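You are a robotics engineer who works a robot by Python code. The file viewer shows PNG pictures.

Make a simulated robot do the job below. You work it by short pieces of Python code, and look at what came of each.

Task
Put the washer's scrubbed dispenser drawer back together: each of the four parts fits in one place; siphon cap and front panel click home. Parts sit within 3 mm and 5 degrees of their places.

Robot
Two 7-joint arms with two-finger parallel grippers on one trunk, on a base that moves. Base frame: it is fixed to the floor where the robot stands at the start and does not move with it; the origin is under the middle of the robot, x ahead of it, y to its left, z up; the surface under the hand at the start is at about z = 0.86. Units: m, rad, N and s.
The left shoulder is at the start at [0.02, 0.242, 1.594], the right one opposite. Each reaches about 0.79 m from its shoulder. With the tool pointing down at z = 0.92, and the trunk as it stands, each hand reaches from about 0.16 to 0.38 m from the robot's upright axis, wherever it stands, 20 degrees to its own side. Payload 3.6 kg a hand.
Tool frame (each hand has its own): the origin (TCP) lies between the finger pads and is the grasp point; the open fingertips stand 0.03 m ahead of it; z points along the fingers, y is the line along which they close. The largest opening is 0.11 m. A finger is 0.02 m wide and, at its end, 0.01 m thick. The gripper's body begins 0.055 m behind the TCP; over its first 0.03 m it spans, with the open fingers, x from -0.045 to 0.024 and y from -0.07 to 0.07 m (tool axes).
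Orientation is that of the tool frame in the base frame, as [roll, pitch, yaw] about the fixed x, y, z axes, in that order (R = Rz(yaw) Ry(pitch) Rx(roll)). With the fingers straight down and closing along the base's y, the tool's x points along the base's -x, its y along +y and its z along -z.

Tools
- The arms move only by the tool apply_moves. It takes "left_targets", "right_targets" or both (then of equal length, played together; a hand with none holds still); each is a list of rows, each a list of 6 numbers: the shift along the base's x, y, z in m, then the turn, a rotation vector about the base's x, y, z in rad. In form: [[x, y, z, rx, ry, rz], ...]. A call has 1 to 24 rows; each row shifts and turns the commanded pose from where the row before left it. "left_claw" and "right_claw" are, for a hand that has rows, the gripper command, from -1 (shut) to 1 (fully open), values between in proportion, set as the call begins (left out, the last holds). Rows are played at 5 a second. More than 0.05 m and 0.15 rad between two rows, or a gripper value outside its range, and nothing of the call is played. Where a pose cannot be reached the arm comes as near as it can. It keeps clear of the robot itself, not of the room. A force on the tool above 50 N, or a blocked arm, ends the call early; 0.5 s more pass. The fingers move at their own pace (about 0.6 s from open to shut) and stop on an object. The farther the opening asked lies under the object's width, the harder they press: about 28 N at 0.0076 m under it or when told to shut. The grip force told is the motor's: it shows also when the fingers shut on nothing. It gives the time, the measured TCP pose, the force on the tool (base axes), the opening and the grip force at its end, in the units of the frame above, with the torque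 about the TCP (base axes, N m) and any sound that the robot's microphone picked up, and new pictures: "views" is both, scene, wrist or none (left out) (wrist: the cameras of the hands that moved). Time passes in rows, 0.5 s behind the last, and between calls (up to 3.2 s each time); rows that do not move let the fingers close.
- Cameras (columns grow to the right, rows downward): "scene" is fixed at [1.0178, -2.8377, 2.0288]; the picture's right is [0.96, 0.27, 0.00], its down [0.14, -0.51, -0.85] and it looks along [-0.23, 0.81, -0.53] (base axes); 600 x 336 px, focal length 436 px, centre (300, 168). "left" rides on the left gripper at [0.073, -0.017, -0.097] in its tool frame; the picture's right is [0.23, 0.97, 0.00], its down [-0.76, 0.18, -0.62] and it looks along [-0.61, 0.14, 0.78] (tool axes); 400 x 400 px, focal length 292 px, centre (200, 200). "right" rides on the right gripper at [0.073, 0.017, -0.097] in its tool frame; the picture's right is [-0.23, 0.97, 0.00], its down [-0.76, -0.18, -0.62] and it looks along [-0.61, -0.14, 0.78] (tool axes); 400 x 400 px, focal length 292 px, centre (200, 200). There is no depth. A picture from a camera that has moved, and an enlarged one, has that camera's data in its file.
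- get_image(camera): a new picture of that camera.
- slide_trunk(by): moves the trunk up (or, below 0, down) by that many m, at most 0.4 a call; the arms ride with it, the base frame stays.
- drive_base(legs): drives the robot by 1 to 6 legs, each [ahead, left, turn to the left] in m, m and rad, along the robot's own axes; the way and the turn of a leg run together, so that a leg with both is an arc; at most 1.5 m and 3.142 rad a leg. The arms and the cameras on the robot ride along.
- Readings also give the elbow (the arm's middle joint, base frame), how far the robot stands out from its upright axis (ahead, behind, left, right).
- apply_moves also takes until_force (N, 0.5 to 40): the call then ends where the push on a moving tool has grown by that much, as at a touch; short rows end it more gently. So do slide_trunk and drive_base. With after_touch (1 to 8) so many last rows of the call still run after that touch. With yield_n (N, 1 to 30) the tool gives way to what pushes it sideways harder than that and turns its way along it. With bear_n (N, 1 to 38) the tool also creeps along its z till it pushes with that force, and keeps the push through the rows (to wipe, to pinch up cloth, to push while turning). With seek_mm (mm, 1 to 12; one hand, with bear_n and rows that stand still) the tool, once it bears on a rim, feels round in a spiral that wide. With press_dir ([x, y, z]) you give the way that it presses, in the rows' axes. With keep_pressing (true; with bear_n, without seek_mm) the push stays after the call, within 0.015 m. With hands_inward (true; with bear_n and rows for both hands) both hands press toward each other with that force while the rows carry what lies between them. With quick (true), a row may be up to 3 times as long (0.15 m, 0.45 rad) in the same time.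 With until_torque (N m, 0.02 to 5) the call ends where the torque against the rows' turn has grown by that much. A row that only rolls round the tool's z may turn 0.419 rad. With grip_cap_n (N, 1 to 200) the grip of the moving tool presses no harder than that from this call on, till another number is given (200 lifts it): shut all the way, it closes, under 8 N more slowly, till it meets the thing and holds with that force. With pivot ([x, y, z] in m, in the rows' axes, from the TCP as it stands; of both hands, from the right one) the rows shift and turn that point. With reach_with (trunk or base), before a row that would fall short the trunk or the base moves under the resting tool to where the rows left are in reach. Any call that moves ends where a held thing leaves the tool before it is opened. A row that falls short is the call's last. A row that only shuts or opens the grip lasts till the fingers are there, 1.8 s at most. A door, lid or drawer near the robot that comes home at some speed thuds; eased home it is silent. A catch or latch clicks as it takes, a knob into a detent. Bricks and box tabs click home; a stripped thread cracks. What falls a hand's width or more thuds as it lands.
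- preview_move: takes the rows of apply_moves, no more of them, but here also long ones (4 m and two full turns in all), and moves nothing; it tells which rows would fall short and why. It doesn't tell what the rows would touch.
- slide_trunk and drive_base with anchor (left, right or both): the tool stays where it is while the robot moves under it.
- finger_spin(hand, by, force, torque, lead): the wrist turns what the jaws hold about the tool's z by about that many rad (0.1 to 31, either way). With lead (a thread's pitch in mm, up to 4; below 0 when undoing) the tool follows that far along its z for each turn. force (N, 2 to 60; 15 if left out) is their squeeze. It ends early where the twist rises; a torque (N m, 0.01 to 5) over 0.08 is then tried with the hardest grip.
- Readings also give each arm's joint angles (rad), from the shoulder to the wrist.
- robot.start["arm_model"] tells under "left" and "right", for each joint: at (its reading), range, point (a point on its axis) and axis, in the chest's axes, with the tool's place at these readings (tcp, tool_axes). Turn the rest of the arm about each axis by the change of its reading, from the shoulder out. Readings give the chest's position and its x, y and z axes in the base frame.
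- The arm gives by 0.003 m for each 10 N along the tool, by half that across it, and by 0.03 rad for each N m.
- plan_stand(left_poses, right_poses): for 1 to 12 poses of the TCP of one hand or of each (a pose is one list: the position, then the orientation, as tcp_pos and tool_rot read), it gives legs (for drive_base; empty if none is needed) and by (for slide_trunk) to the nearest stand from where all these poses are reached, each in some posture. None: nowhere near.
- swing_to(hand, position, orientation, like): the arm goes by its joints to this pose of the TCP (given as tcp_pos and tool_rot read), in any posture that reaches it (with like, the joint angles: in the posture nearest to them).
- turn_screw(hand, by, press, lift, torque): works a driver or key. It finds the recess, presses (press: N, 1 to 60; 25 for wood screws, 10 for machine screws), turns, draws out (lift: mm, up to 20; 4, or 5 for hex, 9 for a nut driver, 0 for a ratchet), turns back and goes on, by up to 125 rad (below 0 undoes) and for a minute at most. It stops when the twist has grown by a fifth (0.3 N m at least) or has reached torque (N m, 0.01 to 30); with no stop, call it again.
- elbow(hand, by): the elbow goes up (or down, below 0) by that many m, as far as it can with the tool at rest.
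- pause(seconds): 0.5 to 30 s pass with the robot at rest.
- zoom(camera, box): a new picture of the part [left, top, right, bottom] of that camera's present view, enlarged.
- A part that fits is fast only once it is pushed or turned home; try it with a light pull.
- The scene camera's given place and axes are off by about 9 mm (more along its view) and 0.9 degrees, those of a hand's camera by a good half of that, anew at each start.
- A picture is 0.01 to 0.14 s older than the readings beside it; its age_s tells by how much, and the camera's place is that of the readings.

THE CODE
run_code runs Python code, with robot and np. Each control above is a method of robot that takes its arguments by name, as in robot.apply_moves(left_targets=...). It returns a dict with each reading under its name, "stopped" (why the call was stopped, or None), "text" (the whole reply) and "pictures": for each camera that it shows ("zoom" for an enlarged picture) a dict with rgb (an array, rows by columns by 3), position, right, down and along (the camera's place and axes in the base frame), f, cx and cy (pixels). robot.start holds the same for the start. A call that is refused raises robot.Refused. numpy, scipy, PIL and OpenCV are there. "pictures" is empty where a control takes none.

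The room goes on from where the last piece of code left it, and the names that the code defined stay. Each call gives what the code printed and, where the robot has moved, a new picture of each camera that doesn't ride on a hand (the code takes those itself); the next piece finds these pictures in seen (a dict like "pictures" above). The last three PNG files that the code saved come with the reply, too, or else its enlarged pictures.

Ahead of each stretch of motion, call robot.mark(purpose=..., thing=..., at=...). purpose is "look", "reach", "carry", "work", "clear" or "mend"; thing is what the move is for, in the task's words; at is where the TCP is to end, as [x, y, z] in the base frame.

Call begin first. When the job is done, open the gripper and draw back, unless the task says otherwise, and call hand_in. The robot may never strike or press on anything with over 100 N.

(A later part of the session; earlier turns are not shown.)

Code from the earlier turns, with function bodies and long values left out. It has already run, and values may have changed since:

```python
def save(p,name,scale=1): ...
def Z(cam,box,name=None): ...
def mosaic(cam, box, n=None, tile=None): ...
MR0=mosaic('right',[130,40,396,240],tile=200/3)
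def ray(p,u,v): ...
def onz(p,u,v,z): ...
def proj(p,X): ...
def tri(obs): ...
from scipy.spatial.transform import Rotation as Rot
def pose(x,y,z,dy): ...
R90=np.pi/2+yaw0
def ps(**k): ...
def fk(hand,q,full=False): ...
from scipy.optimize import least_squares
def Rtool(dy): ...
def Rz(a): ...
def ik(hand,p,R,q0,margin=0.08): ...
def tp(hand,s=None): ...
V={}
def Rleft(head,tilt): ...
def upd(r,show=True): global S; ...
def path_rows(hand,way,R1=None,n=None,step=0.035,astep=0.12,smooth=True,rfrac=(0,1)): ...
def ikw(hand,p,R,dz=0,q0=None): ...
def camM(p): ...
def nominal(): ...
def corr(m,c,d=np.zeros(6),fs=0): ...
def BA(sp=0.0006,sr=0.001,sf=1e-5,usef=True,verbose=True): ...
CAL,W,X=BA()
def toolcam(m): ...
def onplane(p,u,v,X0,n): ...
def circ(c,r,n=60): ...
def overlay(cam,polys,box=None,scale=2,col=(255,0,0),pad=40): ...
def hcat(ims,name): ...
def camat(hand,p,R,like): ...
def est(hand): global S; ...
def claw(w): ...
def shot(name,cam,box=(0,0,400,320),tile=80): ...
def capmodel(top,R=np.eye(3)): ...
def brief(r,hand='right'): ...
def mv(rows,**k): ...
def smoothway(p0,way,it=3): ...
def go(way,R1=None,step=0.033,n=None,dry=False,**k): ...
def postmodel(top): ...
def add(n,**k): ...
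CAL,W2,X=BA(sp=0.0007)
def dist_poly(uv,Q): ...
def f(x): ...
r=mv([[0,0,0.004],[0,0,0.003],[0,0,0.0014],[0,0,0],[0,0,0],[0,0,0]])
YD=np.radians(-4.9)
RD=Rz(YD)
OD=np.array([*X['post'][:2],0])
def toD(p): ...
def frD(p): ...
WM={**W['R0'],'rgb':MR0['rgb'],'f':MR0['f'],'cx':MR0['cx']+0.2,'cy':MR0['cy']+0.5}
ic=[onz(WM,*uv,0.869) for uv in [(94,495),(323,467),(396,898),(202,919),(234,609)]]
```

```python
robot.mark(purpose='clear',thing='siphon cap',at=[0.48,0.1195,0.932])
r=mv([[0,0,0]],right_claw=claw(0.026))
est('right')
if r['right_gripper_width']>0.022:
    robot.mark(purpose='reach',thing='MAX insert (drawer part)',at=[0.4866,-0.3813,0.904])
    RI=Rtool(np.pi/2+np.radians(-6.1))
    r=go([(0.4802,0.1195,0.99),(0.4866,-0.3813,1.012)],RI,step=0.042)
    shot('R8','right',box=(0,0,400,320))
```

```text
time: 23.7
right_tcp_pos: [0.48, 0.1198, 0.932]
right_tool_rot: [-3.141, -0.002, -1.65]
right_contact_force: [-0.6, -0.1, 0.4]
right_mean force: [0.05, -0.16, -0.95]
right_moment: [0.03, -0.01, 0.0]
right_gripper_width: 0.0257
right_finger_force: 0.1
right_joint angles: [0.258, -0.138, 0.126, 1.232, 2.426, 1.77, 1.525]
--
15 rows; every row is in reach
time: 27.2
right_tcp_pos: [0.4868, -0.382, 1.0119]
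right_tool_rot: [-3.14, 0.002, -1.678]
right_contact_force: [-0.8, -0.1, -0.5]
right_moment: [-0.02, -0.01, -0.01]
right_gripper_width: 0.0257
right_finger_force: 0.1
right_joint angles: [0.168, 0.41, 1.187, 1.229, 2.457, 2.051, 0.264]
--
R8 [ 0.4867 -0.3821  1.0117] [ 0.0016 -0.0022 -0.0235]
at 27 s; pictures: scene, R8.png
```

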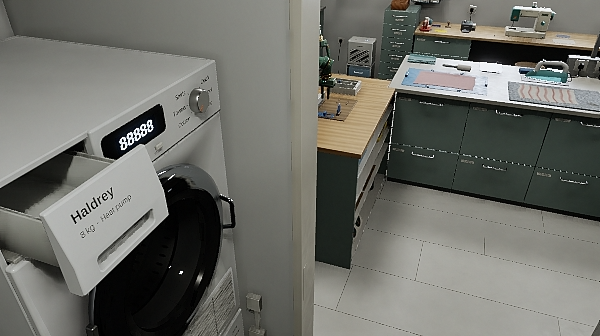

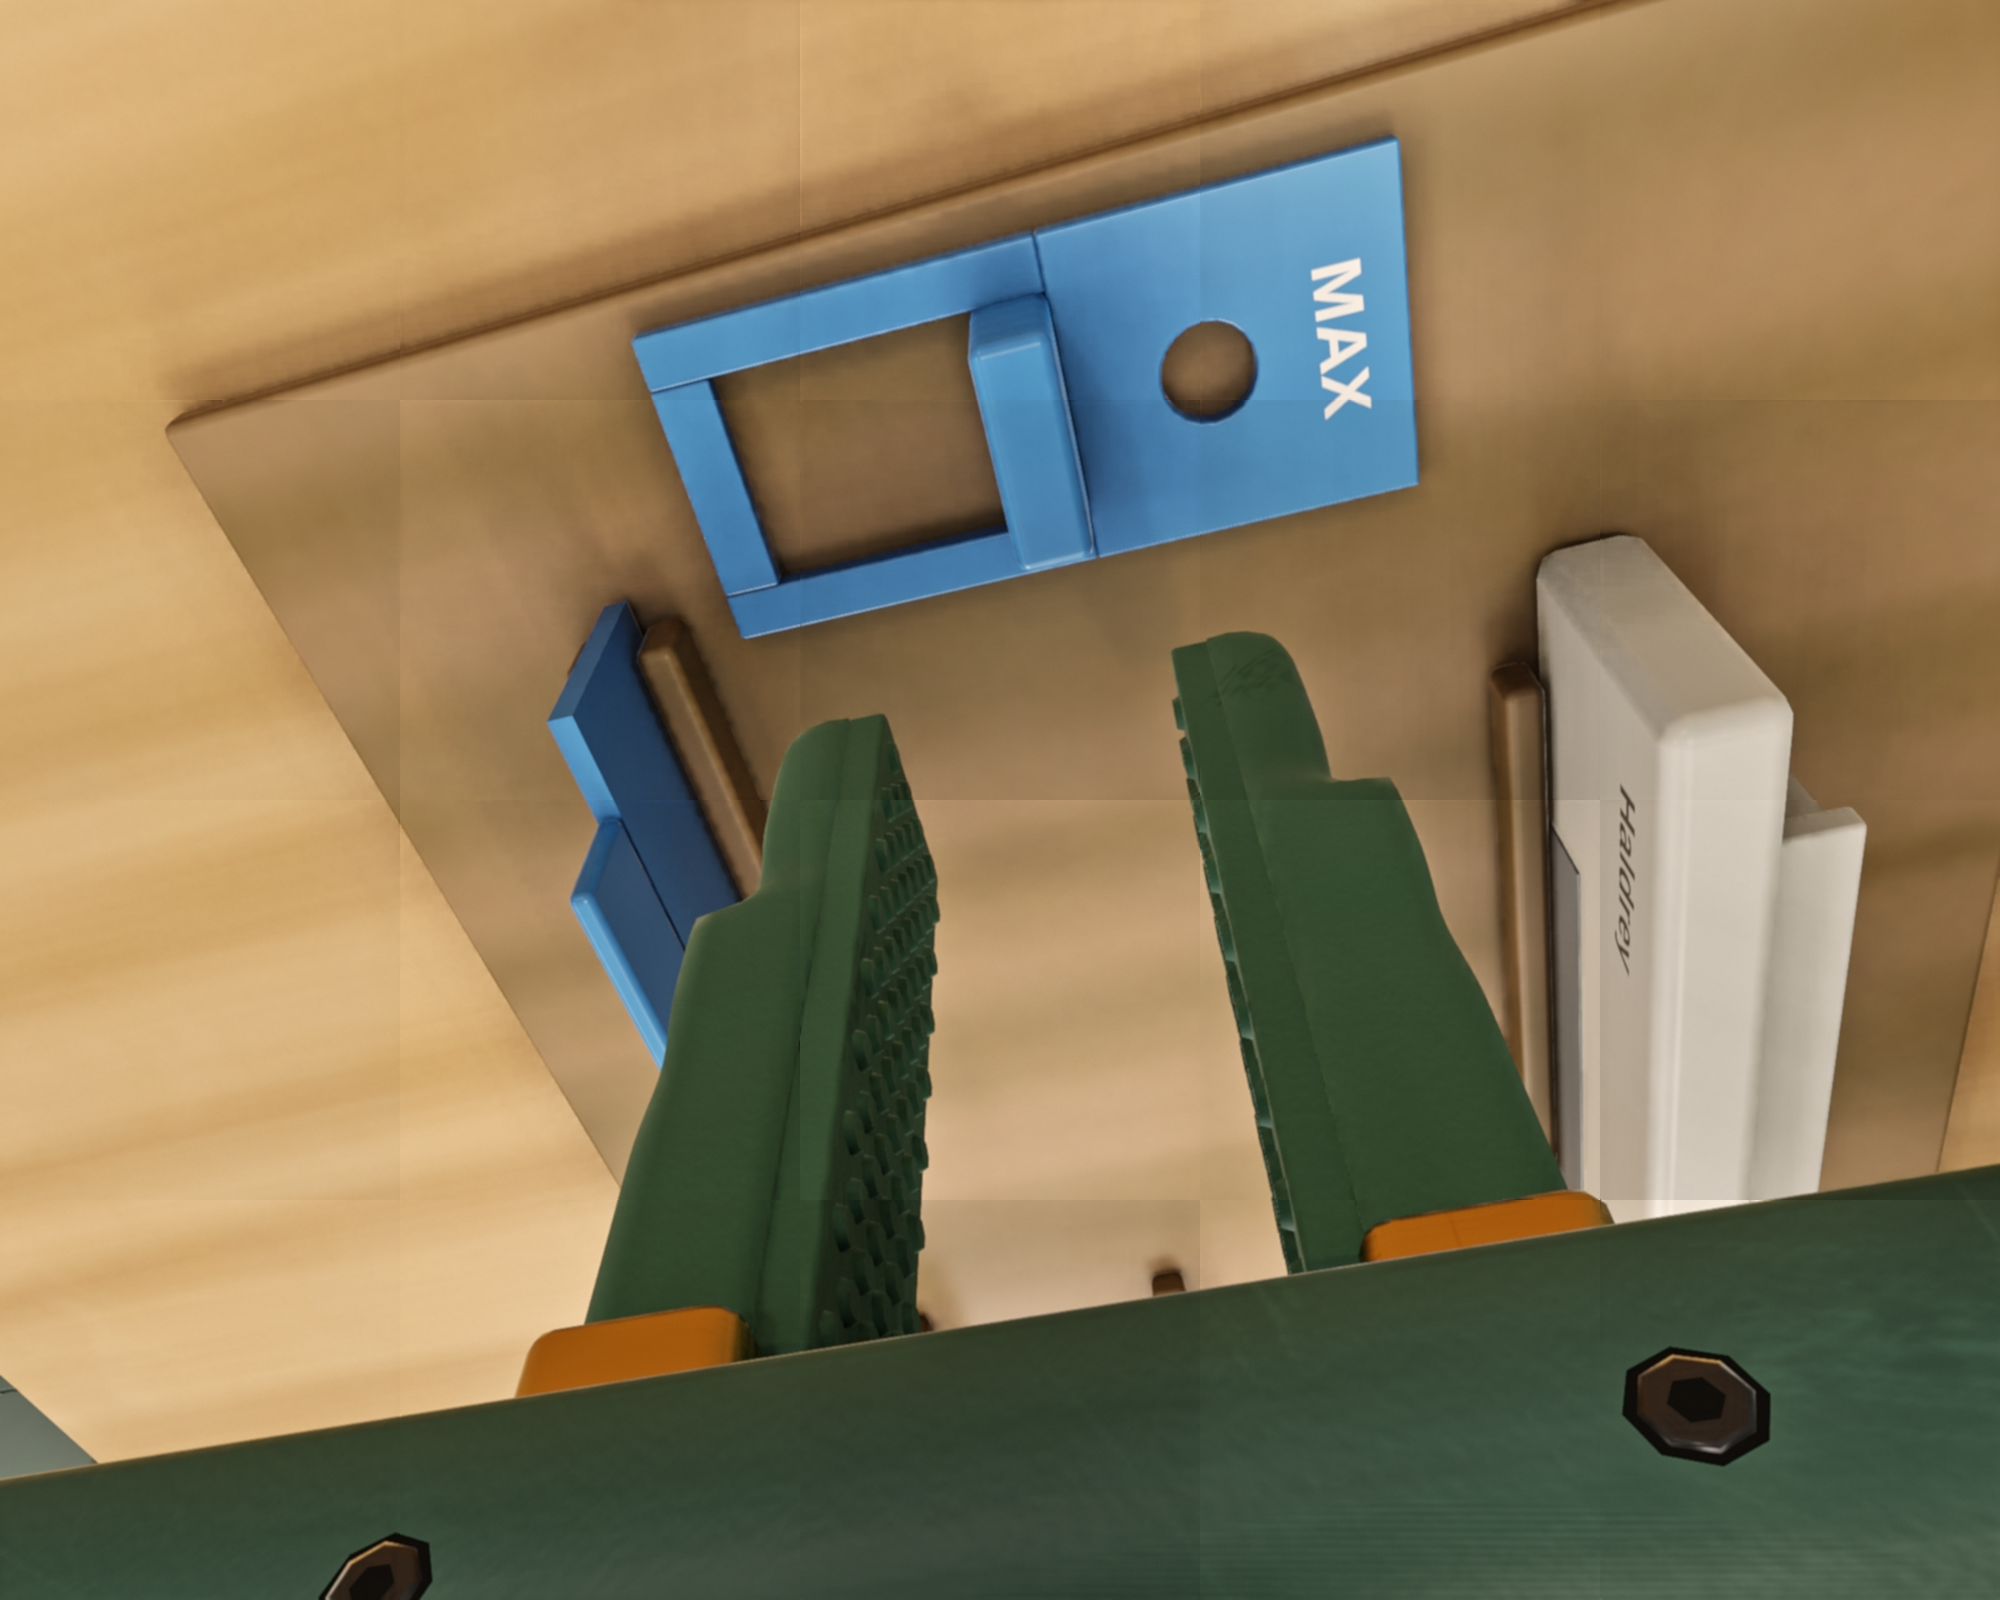

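```python
def m0(u,v): return ((u-420)/1752.6*V['R0']['f']+1000,(v-960)/1752.6*V['R0']['f']+1000)
add('i1',R0=m0(94,495),R8=(1397,139)); add('i2',R0=m0(323,467),R8=(1417,484)); add('i3',R0=m0(396,898),R8=(744,638)); add('i4',R0=m0(202,919),R8=(632,342))
add('hole',R8=(1209,371)); add('bd3',R0=m0(247,1131),R8=(166,432)); add('br3',R8=(1866,825))
add('fl1',R0=m0(360,1060),R8=(573,716)); add('fl2',R0=m0(363,1073),R8=(548,721)); add('fl3',R0=m0(364,953),R8=(627,600))
add('tab1',R0=m0(436,1117),R8=(581,900))
CAL,W2,X=BA(sp=0.0007,verbose=False); W.update(W2)
for k in ['i1','i2','i3','i4','hole','bd3','br3','br1','fl1','fl2','fl3','tab1','post']: print(k,X[k])
print('fin',[onz(W['R8'],*uv,0.891) for uv in [(971,357),(1048,338),(1095,557),(1022,573)]])
print('yaw',np.degrees(np.arctan2(*(X['i4']-X['i1'])[[1,0]])),np.degrees(np.arctan2(*(X['i3']-X['i2'])[[1,0]])))
print(W['R8']['position']-corr(V['R8'],CAL['right'])['position'])
r=upd(robot.slide_trunk(by=-0.08,anchor='left'))
shot('R9','right',box=(0,0,400,240))
```

```text
cost 29.800209154008535 rms 0.6397285771017108
L [-0.0022 -0.0027  0.0026  0.0014  0.005   0.0013 -0.    ] [0.0004 0.0007 0.0012 0.0021 0.0017 0.0015 0.    ]
R [-0.0054  0.0019  0.0037  0.001   0.0006  0.0075 -0.    ] [0.0004 0.0007 0.0011 0.0023 0.0022 0.0017 0.    ]
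g [-0.0004  0.001  -0.0003]
i1 [ 0.4255 -0.3999  0.8702]
i2 [ 0.4309 -0.3503  0.8704]
i3 [ 0.5453 -0.3627  0.87  ]
i4 [ 0.5401 -0.4122  0.8704]
hole [ 0.4583 -0.3786  0.8703]
bd3 [ 0.6186 -0.4245  0.8659]
br3 [ 0.384  -0.2985  0.9209]
br1 [ 0.396  -0.1594  0.9202]
fl1 [ 0.5612 -0.3753  0.911 ]
fl2 [ 0.5652 -0.3757  0.9109]
fl3 [ 0.5615 -0.3753  0.8688]
tab1 [ 0.5647 -0.3572  0.9325]
post [0.4789 0.1191 0.8918]
fin [array([ 0.49  , -0.3979,  0.891 ]), array([ 0.4791, -0.3967,  0.891 ]), array([ 0.4823, -0.3645,  0.891 ]), array([ 0.4936, -0.3658,  0.891 ])]
yaw -6.125216607177033 -6.1600773406478675
[0.0002 0.0001 0.    ]
time: 29.1
left_tcp_pos: [0.3203, 0.2244, 1.0608]
left_tool_rot: [3.136, 0.423, 2.445]
left_contact_force: [1.0, -0.4, 0.0]
left_moment: [0.03, 0.0, 0.02]
left_gripper_width: 0.1097
left_finger_force: 0.1
left_joint angles: [0.625, 0.232, -1.147, 1.993, 1.223, -1.88, 0.754]
left_elbow: [0.0648, 0.4709, 1.1436]
right_tcp_pos: [0.4856, -0.383, 0.9306]
right_tool_rot: [3.141, 0.0, -1.678]
right_contact_force: [0.2, -0.7, -0.4]
right_moment: [0.01, 0.02, 0.02]
right_gripper_width: 0.0257
right_finger_force: 0.1
right_joint angles: [0.524, 0.344, 1.569, 1.237, 2.019, 1.929, -0.026]
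right_elbow: [0.3369, -0.1337, 1.1436]
trunk travel left (down, up): [-0.507, 0.257]
robot x, y, heading: [0.0119, 0.1145, 0.488]
stands out: [0.388, 0.325, 0.354, 0.738]
chest position: [0.0241, 0.1204, 1.3943]
chest axes: [[0.8796, 0.4749, -0.0257], [-0.4751, 0.8799, 0.0002], [0.0228, 0.012, 0.9997]]
R9 [ 0.4862 -0.3824  0.9306] [ 0.0002  0.001  -0.023 ]
at 29 s; pictures: scene, R9.png
```

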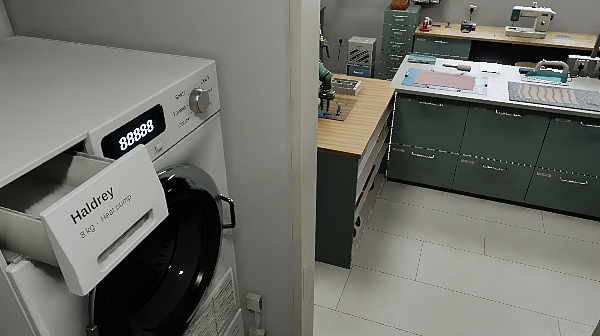

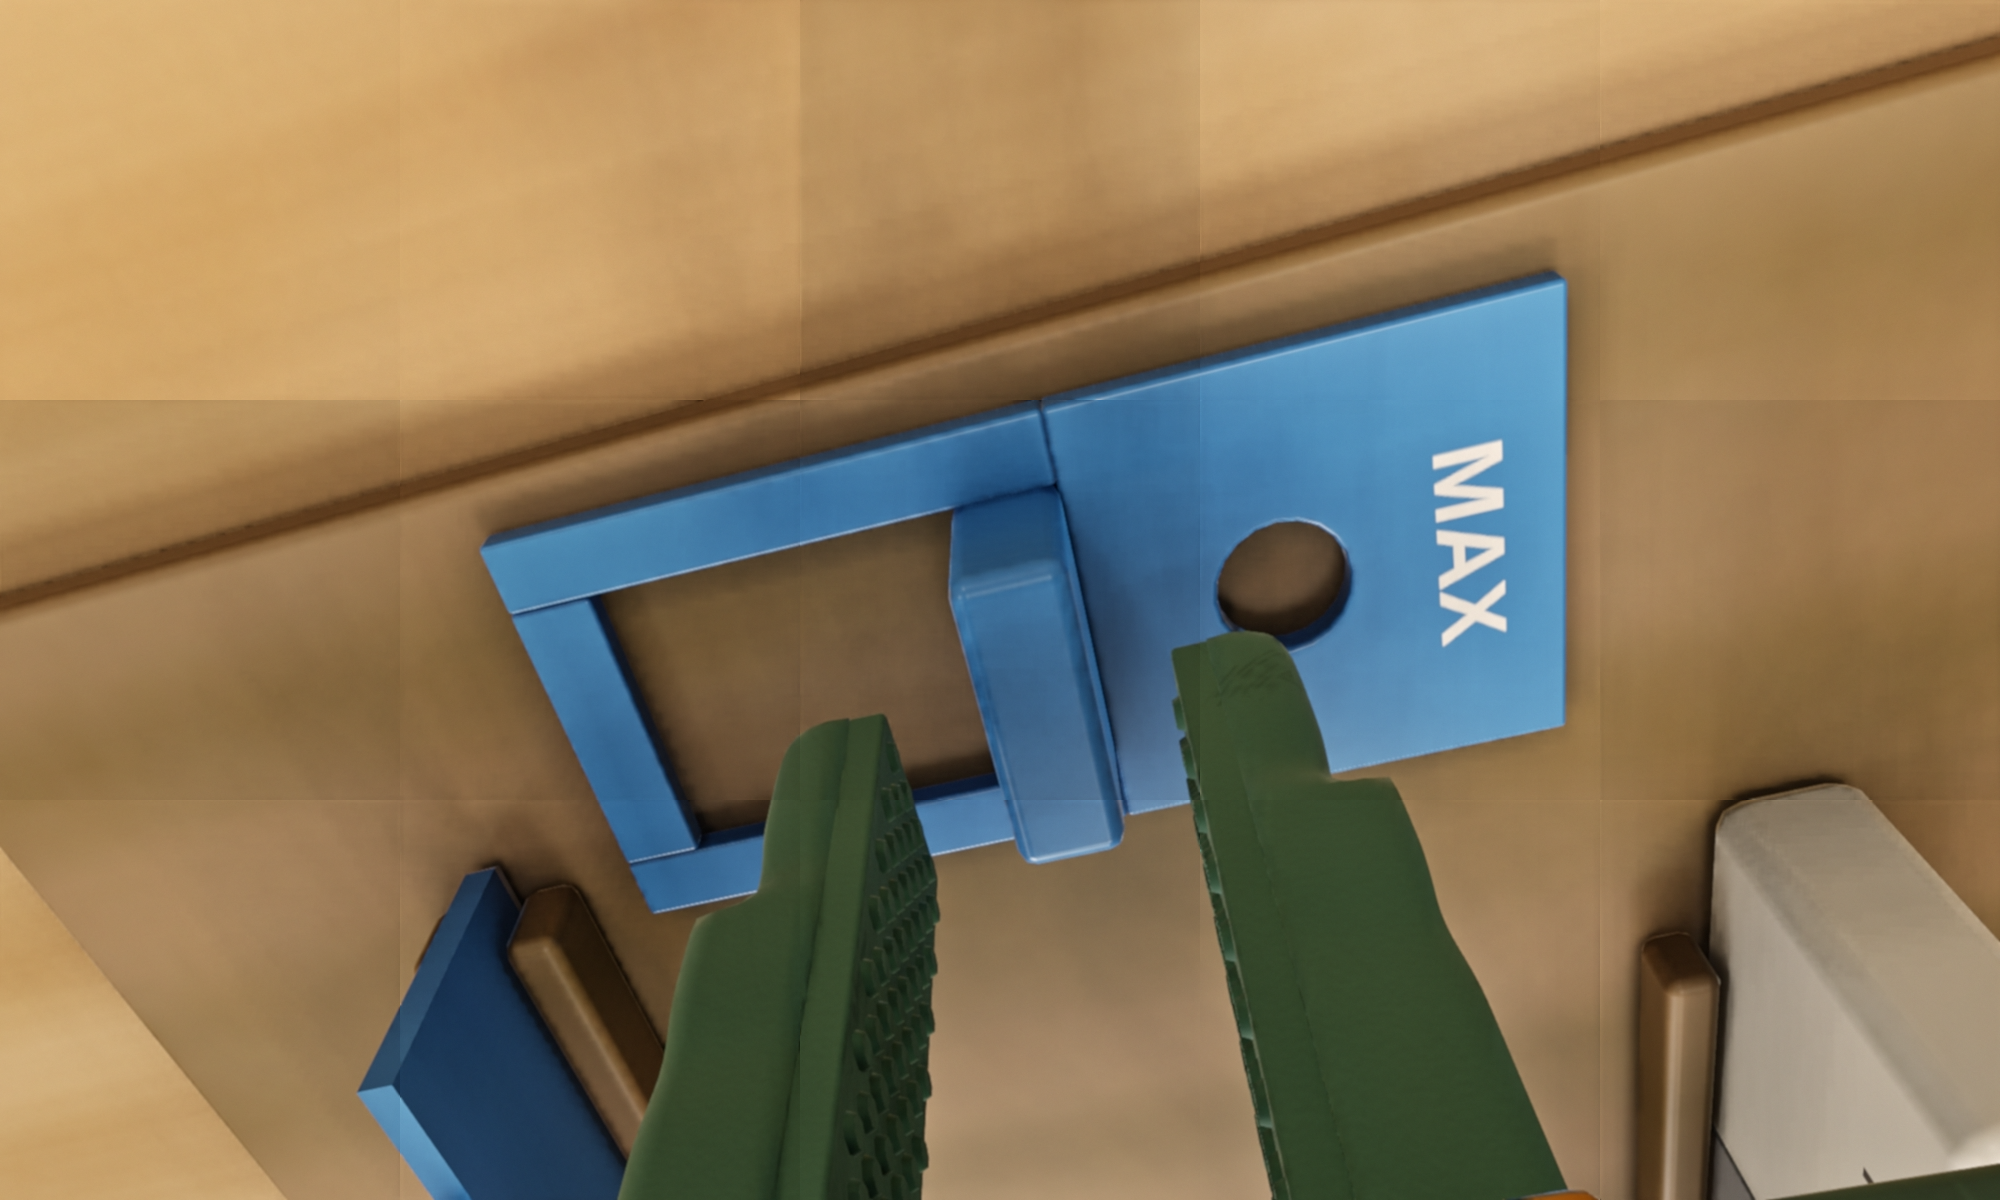

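```python
add('i1',R9=(1566,279)); add('i2',R9=(1564,725)); add('i3',R9=(653,913)); add('i4',R9=(480,551)); add('hole',R9=(1284,585))
add('fl1',R9=(393,1085)); add('fl2',R9=(358,1092)); add('fl3',R9=(497,867))
CAL,W2,X=BA(sp=0.0007,verbose=False); W.update(W2)
for k in ['i1','i2','i3','i4','hole','fl1','fl2','fl3','tab1','post']: print(k,X[k])
def tcp_from(cam):
    tc=toolcam(cam); R=camM(cam)@camM(tc).T; return cam['position']-R@tc['position'],R
p9,R9=tcp_from(W['R9']); print('tcp',p9,Rot.from_matrix(R9@RI.T).as_rotvec())
fin=np.array([onz(W['R9'],*uv,0.8915) for uv in [(947,593),(1064,567),(1126,846),(1024,867)]]); print(fin,fin.mean(0))
ctr=np.mean([X[k] for k in ('i1','i2','i3','i4')],0); print(ctr)
d=np.array([*ctr[:2],0.9045])-p9; print(d)
if np.linalg.norm(d[:2])<0.003:
    r=mv([[d[0],d[1],d[2]*0.4],[0,0,d[2]*0.4],[0,0,d[2]*0.2]],right_claw=claw(0.02))
    if not r['stopped'] and np.linalg.norm(r['right_contact_force'])<3:
        r=mv([[0,0,0]],right_claw=-1)
        shot('R10','right',box=(0,0,400,240))
```

```text
cost 30.73225084667606 rms 0.6293823708094065
L [-0.0022 -0.0027  0.0026  0.0013  0.005   0.0014 -0.    ] [0.0004 0.0007 0.0012 0.002  0.0016 0.0015 0.    ]
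R [-0.0054  0.0018  0.0037  0.0007  0.0005  0.0074 -0.    ] [0.0004 0.0007 0.0011 0.0022 0.0022 0.0016 0.    ]
g [-0.0004  0.001  -0.0003]
i1 [ 0.4255 -0.4001  0.8702]
i2 [ 0.4309 -0.3505  0.8703]
i3 [ 0.5454 -0.3628  0.8702]
i4 [ 0.5401 -0.4123  0.8707]
hole [ 0.4584 -0.3787  0.8702]
fl1 [ 0.5613 -0.3753  0.9109]
fl2 [ 0.5652 -0.3758  0.9109]
fl3 [ 0.5614 -0.3753  0.8691]
tab1 [ 0.5647 -0.3573  0.9325]
post [0.4789 0.1192 0.8918]
tcp [ 0.4862 -0.3821  0.9305] [ 0.0003  0.0011 -0.0006]
[[ 0.4904 -0.3988  0.8915]
 [ 0.479  -0.3974  0.8915]
 [ 0.4824 -0.3653  0.8915]
 [ 0.4937 -0.3665  0.8915]] [ 0.4864 -0.382   0.8915]
[ 0.4855 -0.3814  0.8704]
[-0.0007  0.0007 -0.026 ]
time: 30.0
right_tcp_pos: [0.4857, -0.3824, 0.9055]
right_tool_rot: [3.139, 0.001, -1.678]
right_contact_force: [-0.5, 0.0, -0.5]
right_moment: [-0.01, -0.01, -0.01]
right_gripper_width: 0.0195
right_finger_force: 0.0
right_joint angles: [0.511, 0.354, 1.6, 1.145, 2.075, 1.808, 0.045]
--
time: 30.8
right_tcp_pos: [0.4846, -0.3814, 0.9042]
right_tool_rot: [3.139, 0.001, -1.678]
right_contact_force: [0.0, -0.4, 0.5]
right_mean force: [0.09, 0.15, 0.26]
right_moment: [0.01, -0.02, 0.02]
right_gripper_width: 0.0108
right_finger_force: 28.1
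right_joint angles: [0.513, 0.351, 1.6, 1.148, 2.075, 1.808, 0.047]
--
R10 [ 0.4849 -0.381   0.9046] [ 0.0015  0.0022 -0.0229]
at 31 s; pictures: scene, R10.png
```

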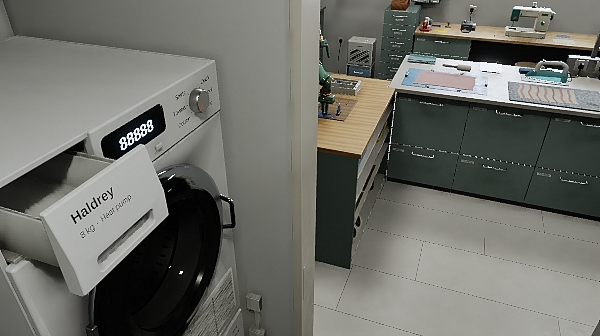

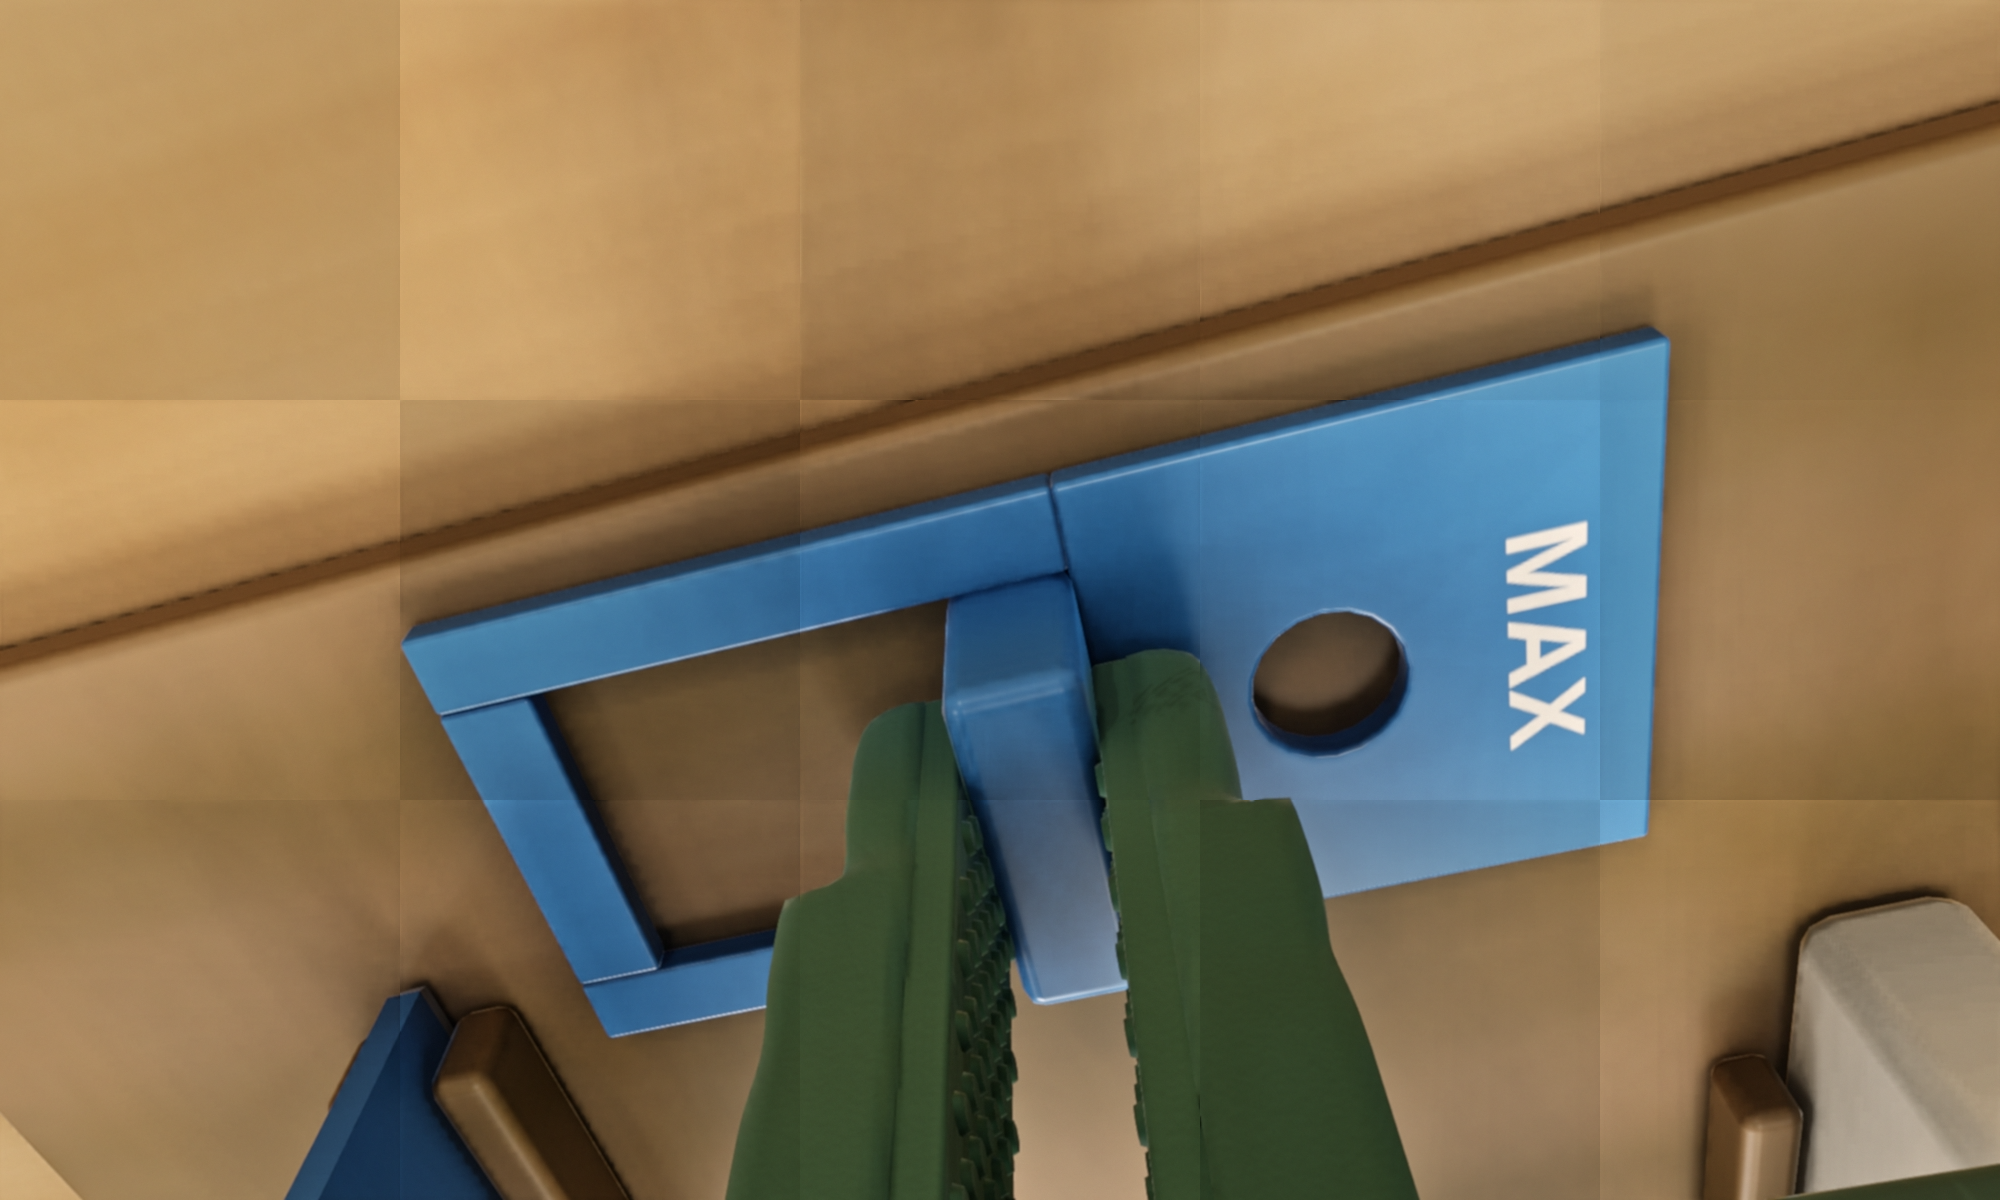

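```python
def pnp(obs,p0,R0,sp=0.003,sr=0.02):
    # obs: list of (cam, model point, uv) -> object pose
    def f(x):
        R=Rot.from_rotvec(x[3:]).as_matrix()@R0; p=p0+x[:3]
        return np.r_[np.concatenate([proj(c,p+R@np.array(m))-uv for c,m,uv in obs]),x[:3]/sp,x[3:]/sr]
    s=least_squares(f,np.zeros(6),x_scale=1e-3); print('res',s.fun[:-6].round(1))
    return p0+s.x[:3],Rot.from_rotvec(s.x[3:]).as_matrix()@R0
RIo=Rz(np.radians(-6.13)); IM={k:RIo.T@(X[k]-ctr) for k in ('i1','i2','i3','i4','hole')}; print(IM)
tc=toolcam(V['R10']); RTO=Rtool(np.pi/2).T
IUV={'i1':(1670,341),'i2':(1646,835),'i3':(610,1038),'i4':(401,648),'hole':(1330,682)}
pit,Rit=pnp([(tc,IM[k],uv) for k,uv in IUV.items()],np.array([0,0,0.034]),RTO)
print(pit,Rot.from_matrix(Rit@RTO.T).as_rotvec())
Rt=RD@Rit.T; tgt=frD([0.0275,0.0001,0.9025])-Rt@pit; print(tgt,Rot.from_matrix(Rt@Rtool(R90).T).as_rotvec())
robot.mark(purpose='carry',thing='MAX insert (drawer part)',at=[float(x) for x in tgt])
r=go([(0.487,-0.381,0.992),(tgt[0],tgt[1],0.992),(tgt[0],tgt[1],0.966)],Rt,step=0.04)
if r: shot('R11','right',box=(0,0,400,240)); shot('L11','left',box=(80,80,320,240))
```

```text
{'i1': array([-0.0577, -0.025 , -0.0001]), 'i2': array([-0.0575,  0.025 , -0.    ]), 'i3': array([ 0.0576,  0.0249, -0.0001]), 'i4': array([ 0.0576, -0.0249,  0.0003]), 'hole': array([-0.0272, -0.0002, -0.0002])}
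res [-0.3 -1.  -0.9  0.2  0.8 -0.2 -0.5 -0.4  0.9  1.5]
[0.0005 0.0012 0.0335] [0.0063 0.0062 0.0016]
[0.5075 0.1172 0.936 ] [ 0.0067  0.0057 -0.0002]
16 rows; every row is in reach
time: 35.0
right_tcp_pos: [0.5074, 0.1175, 0.9661]
right_tool_rot: [3.137, 0.005, -1.663]
right_contact_force: [0.2, 0.5, -0.6]
right_moment: [0.01, 0.02, -0.02]
right_gripper_width: 0.0108
right_finger_force: 28.1
right_joint angles: [0.333, -0.147, 0.138, 1.555, 2.098, 2.334, 1.155]
--
R11 [0.5076 0.1184 0.966 ] [ 0.0055  0.0039 -0.0073]
L11 [0.3198 0.2247 1.0603] [ 0.2032 -0.4765 -2.1454]
at 35 s; pictures: scene, R11.png, L11.png
```

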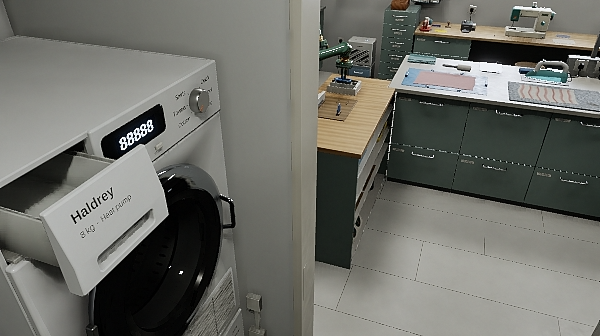

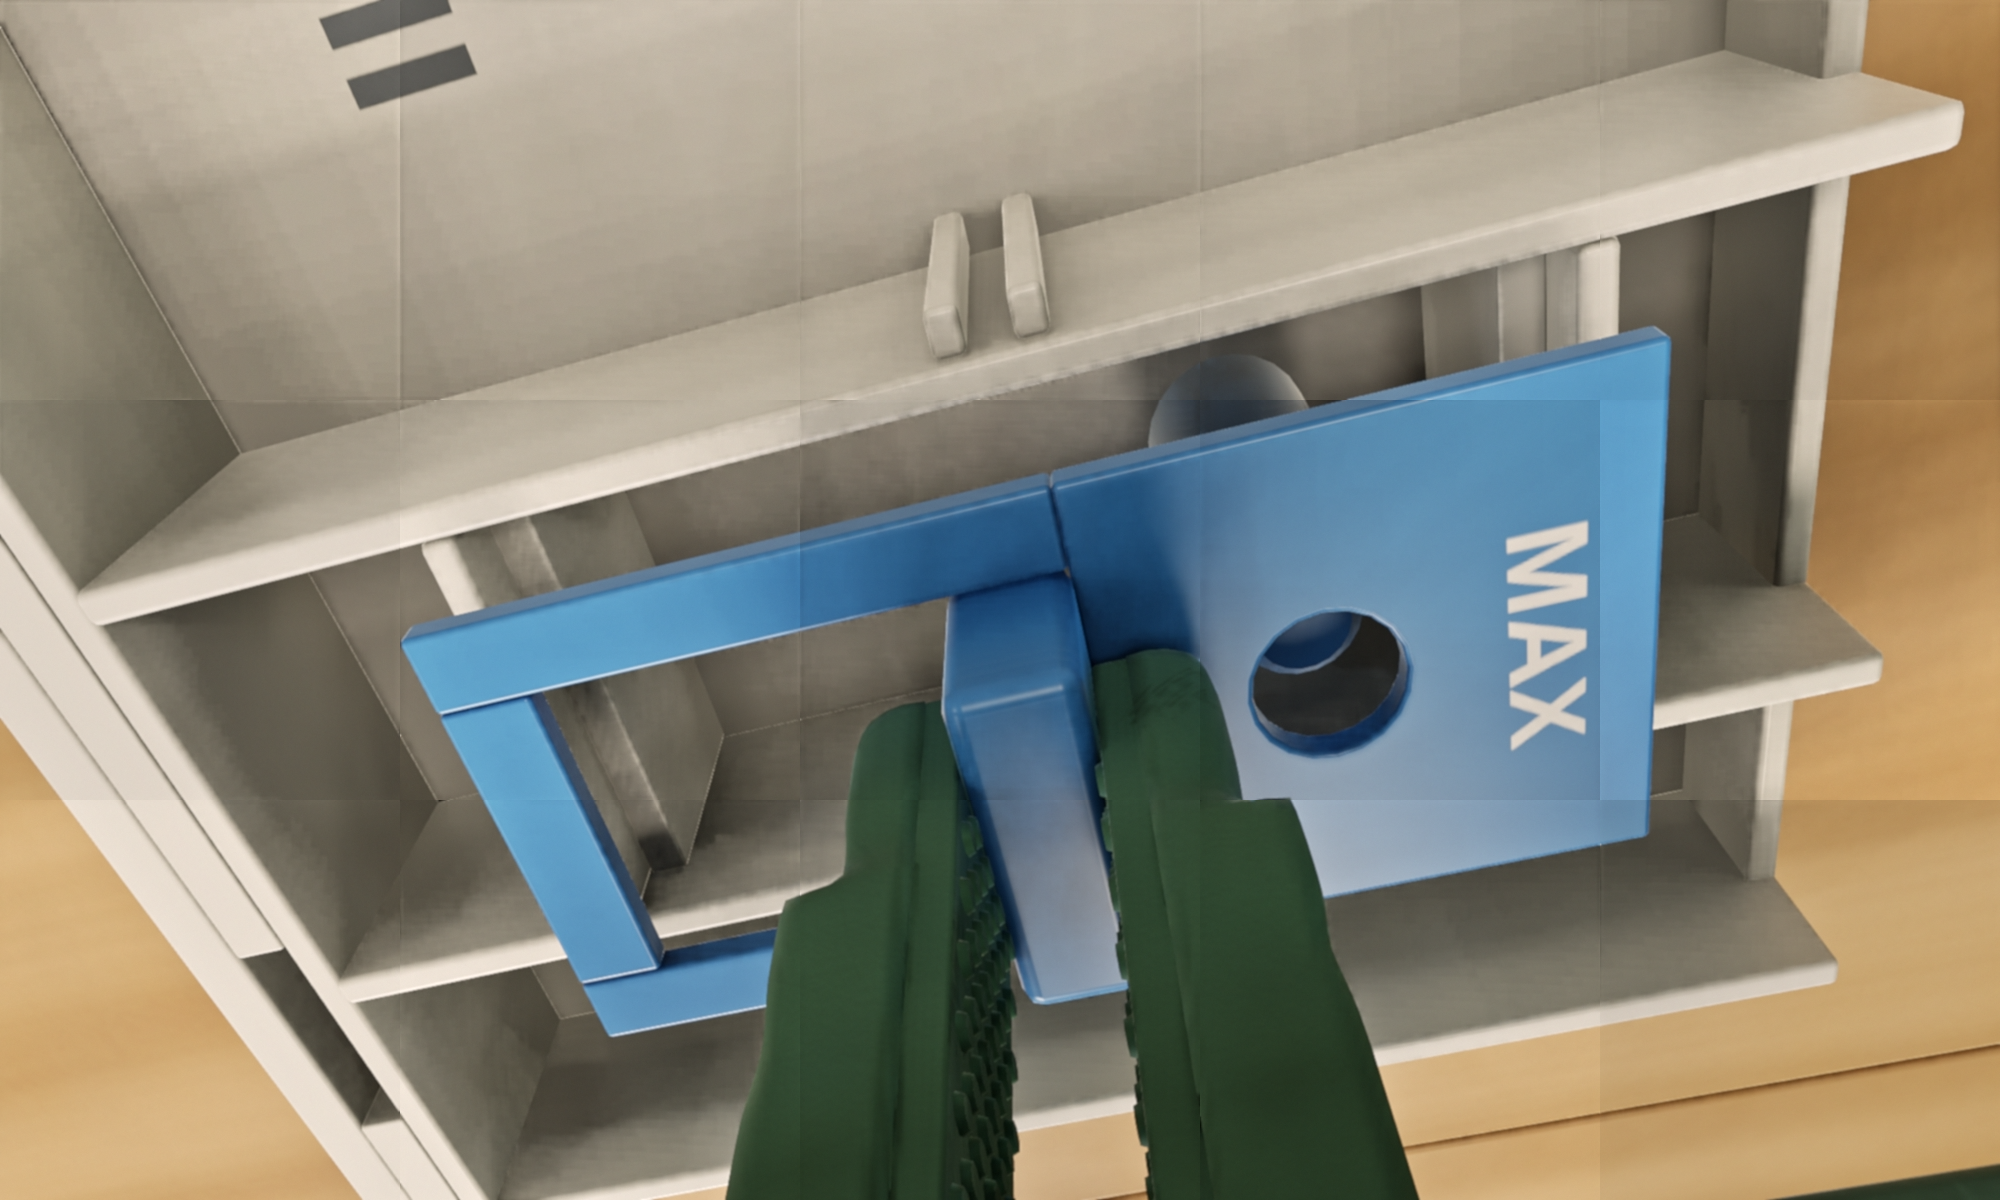

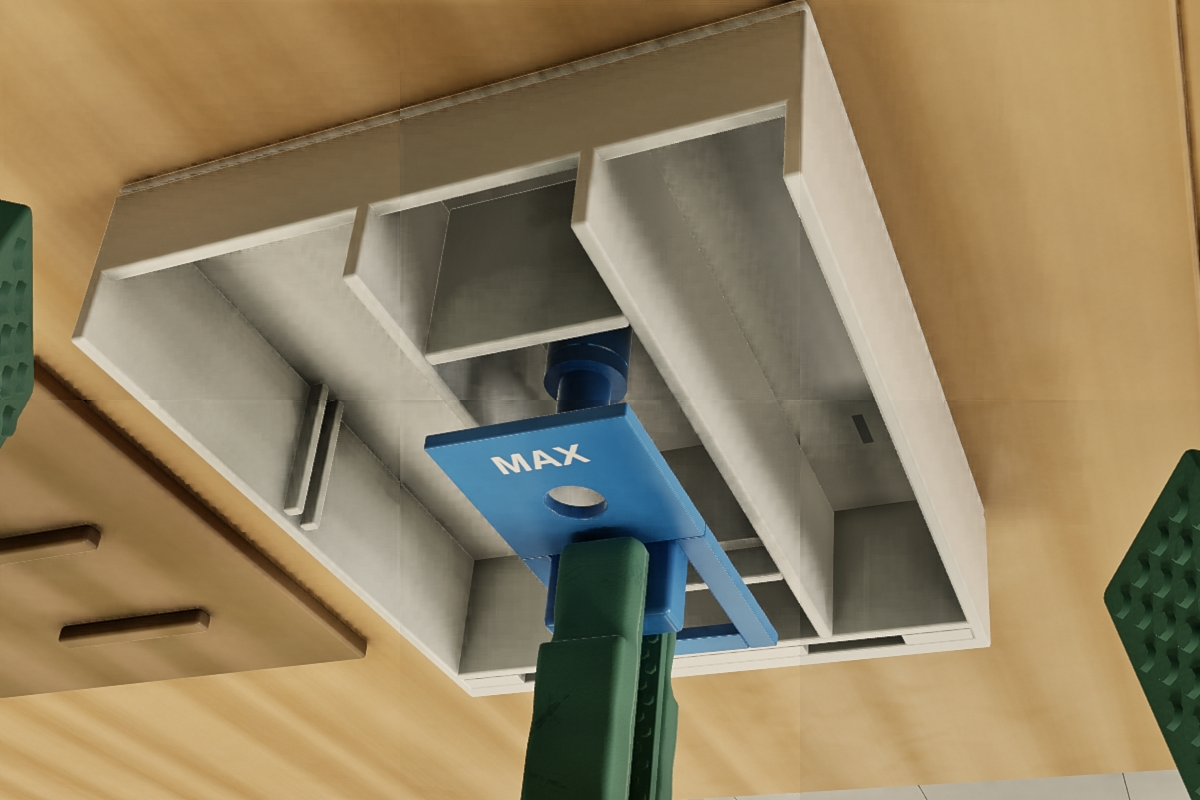

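```python
add('IIb',R11=(412,76.8)); add('f4',R11=(242,453)); add('f2',R11=(723,737)); add('f6',R11=(560,1018))
add('s2a',R11=(284,950),L11=(805,646)); add('s2b',R11=(242,959),L11=(808,652)); add('s2c',R11=(362,1128),L11=(905,642)); add('s2d',R11=(402,1120),L11=(902,635))
add('ledge',R11=(686,864),R5=(497,895)); add('f9',R11=(1724,50),R5=(1462,140),R1=(1374,1040)); add('f10',R11=(1699,514),R5=(1474,569)); add('f11',R11=(1682,790),R5=(1482,830)); add('f12',R11=(439,800),R5=(286,828))
add('f5',L11=(473,560)); add('f7',L11=(834,511)); add('f8',L11=(449,210)); add('I',L11=(862.5,429)); add('s1a',L11=(517,674)); add('s1b',L11=(523,682)); add('dr1',L11=(470,696))
CAL,W2,X=BA(sp=0.0007,verbose=False); W.update(W2)
OD=np.array([*X['post'][:2],0])
for k in ['f2','f3','f4','f9','f10','f12','f11','f6','f5','f7','f1','f8','ledge','s1a','s1c','s2a','s2c']: print(k,toD(X[k]))
IUV={'i1':(1671,342),'i2':(1647,836),'i3':(610,1037),'i4':(401,646),'hole':(1331,683)}
LUV={'i1':(424,449),'i2':(626,416),'i3':(777,646),'hole':(576,502.5)}
p11,R11=tcp_from(W['R11']); print('tcp',p11)
for obs in ([(W['R11'],IM[k],uv) for k,uv in IUV.items()],[(W['R11'],IM[k],uv) for k,uv in IUV.items()]+[(W['L11'],IM[k],uv) for k,uv in LUV.items()]):
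    pi_,Ri_=pnp(obs,p11+R11@pit,R11@Rit)
    print(toD(pi_),Rot.from_matrix(RD.T@Ri_).as_rotvec(),{k:toD(pi_+Ri_@IM[k]) for k in IM})
print('walls',[toD(onz(W['R11'],*uv,0.909)) for uv in [(105,625),(1955,150),(343,977),(1875,656),(1578,255),(455,540)]])
print('knob far rim',[toD(onz(W['R11'],*uv,0.9195)) for uv in [(1265,665),(1295,674),(1330,666),(1352,645),(1360,622)]])
```

```text
cost 36.73194366660937 rms 0.6307152919273274
L [-0.0022 -0.0027  0.0026  0.001   0.005   0.0017 -0.    ] [0.0003 0.0007 0.0011 0.0019 0.0015 0.0014 0.    ]
R [-0.0054  0.0018  0.0037  0.0004  0.0007  0.0076 -0.    ] [0.0004 0.0007 0.0011 0.002  0.0021 0.0015 0.    ]
g [-0.0004  0.001  -0.0004]
f2 [0.0808 0.0258 0.8638]
f3 [ 0.0812 -0.0258  0.8634]
f4 [ 0.1269 -0.0296  0.865 ]
f9 [-0.0606 -0.0295  0.865 ]
f10 [-0.0601  0.0247  0.8666]
f12 [0.1253 0.024  0.8675]
f11 [-0.0602  0.0697  0.8658]
f6 [0.1277 0.0709 0.8637]
f5 [ 0.1267 -0.1012  0.8648]
f7 [0.1273 0.0296 0.8645]
f1 [-0.0348  0.0253  0.865 ]
f8 [-0.0358 -0.0244  0.8662]
ledge [0.08   0.0245 0.901 ]
s1a [ 0.1318 -0.0807  0.9094]
s1c [ 0.137  -0.0499  0.91  ]
s2a [0.1316 0.0193 0.9093]
s2c [0.1374 0.0501 0.9095]
tcp [0.5072 0.1187 0.966 ]
res [ 0.2 -1.2 -1.2  0.6  0.6 -0.1 -0.1 -0.   0.5  0.9]
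[0.0268 0.0018 0.9326] [ 0.0002  0.0004 -0.0081] {'i1': array([-0.031 , -0.0227,  0.9325]), 'i2': array([-0.0305,  0.0272,  0.9326]), 'i3': array([0.0846, 0.0262, 0.9324]), 'i4': array([ 0.0843, -0.0236,  0.9329]), 'hole': array([-0.0004,  0.0019,  0.9324])}
res [ 1.1 -3.2  1.8  2.7 -0.4 -0.3 -3.3  0.1 -0.8  1.7 -0.  -1.6  1.7 -2.1
  2.7 -3.2  0.6 -2. ]
[0.0271 0.0015 0.9331] [ 0.0015  0.0111 -0.0036] {'i1': array([-0.0307, -0.0232,  0.9336]), 'i2': array([-0.0303,  0.0267,  0.9338]), 'i3': array([0.0847, 0.0262, 0.9324]), 'i4': array([ 0.0846, -0.0236,  0.9327]), 'hole': array([-0.0001,  0.0014,  0.9333])}
walls [array([ 0.127 , -0.0253,  0.909 ]), array([-0.0644, -0.0251,  0.909 ]), array([0.1267, 0.0253, 0.909 ]), array([-0.0636,  0.0262,  0.909 ]), array([-0.0307, -0.0244,  0.909 ]), array([ 0.0854, -0.0248,  0.909 ])]
knob far rim [array([0.0045, 0.005 , 0.9195]), array([0.0016, 0.0068, 0.9195]), array([-0.0021,  0.0068,  0.9195]), array([-0.0046,  0.005 ,  0.9195]), array([-0.0056,  0.0026,  0.9195])]
at 35 s; pictures: none, as the robot has not moved
```

```python
d=RD@np.array([0.0003,-0.0013,0])
rows=[[d[0],d[1],-0.003,0,0,0.003],[0,0,-0.003]]+[[0,0,-0.0025]]*11
r=mv(rows,until_force=4)
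shot('R12','right',box=(0,0,400,240)); shot('L12','left',box=(80,80,320,240))
```

```text
time: 37.5
right_tcp_pos: [0.507, 0.1164, 0.9467]
right_tool_rot: [3.137, 0.007, -1.651]
right_contact_force: [-0.8, 0.0, 0.5]
right_moment: [0.0, 0.02, -0.02]
right_gripper_width: 0.0108
right_finger_force: 27.9
right_joint angles: [0.326, -0.143, 0.147, 1.501, 2.175, 2.224, 1.22]
stopped in row 10 (right hand): the force on the tool changed by as much as was asked; the commanded pose now lies on the row's line, as far along as the tool got
--
R12 [0.5079 0.117  0.9469] [0.0077 0.0025 0.0034]
L12 [0.3195 0.2247 1.0605] [ 0.2046 -0.4759 -2.1452]
at 38 s; pictures: scene, R12.png, L12.png
```

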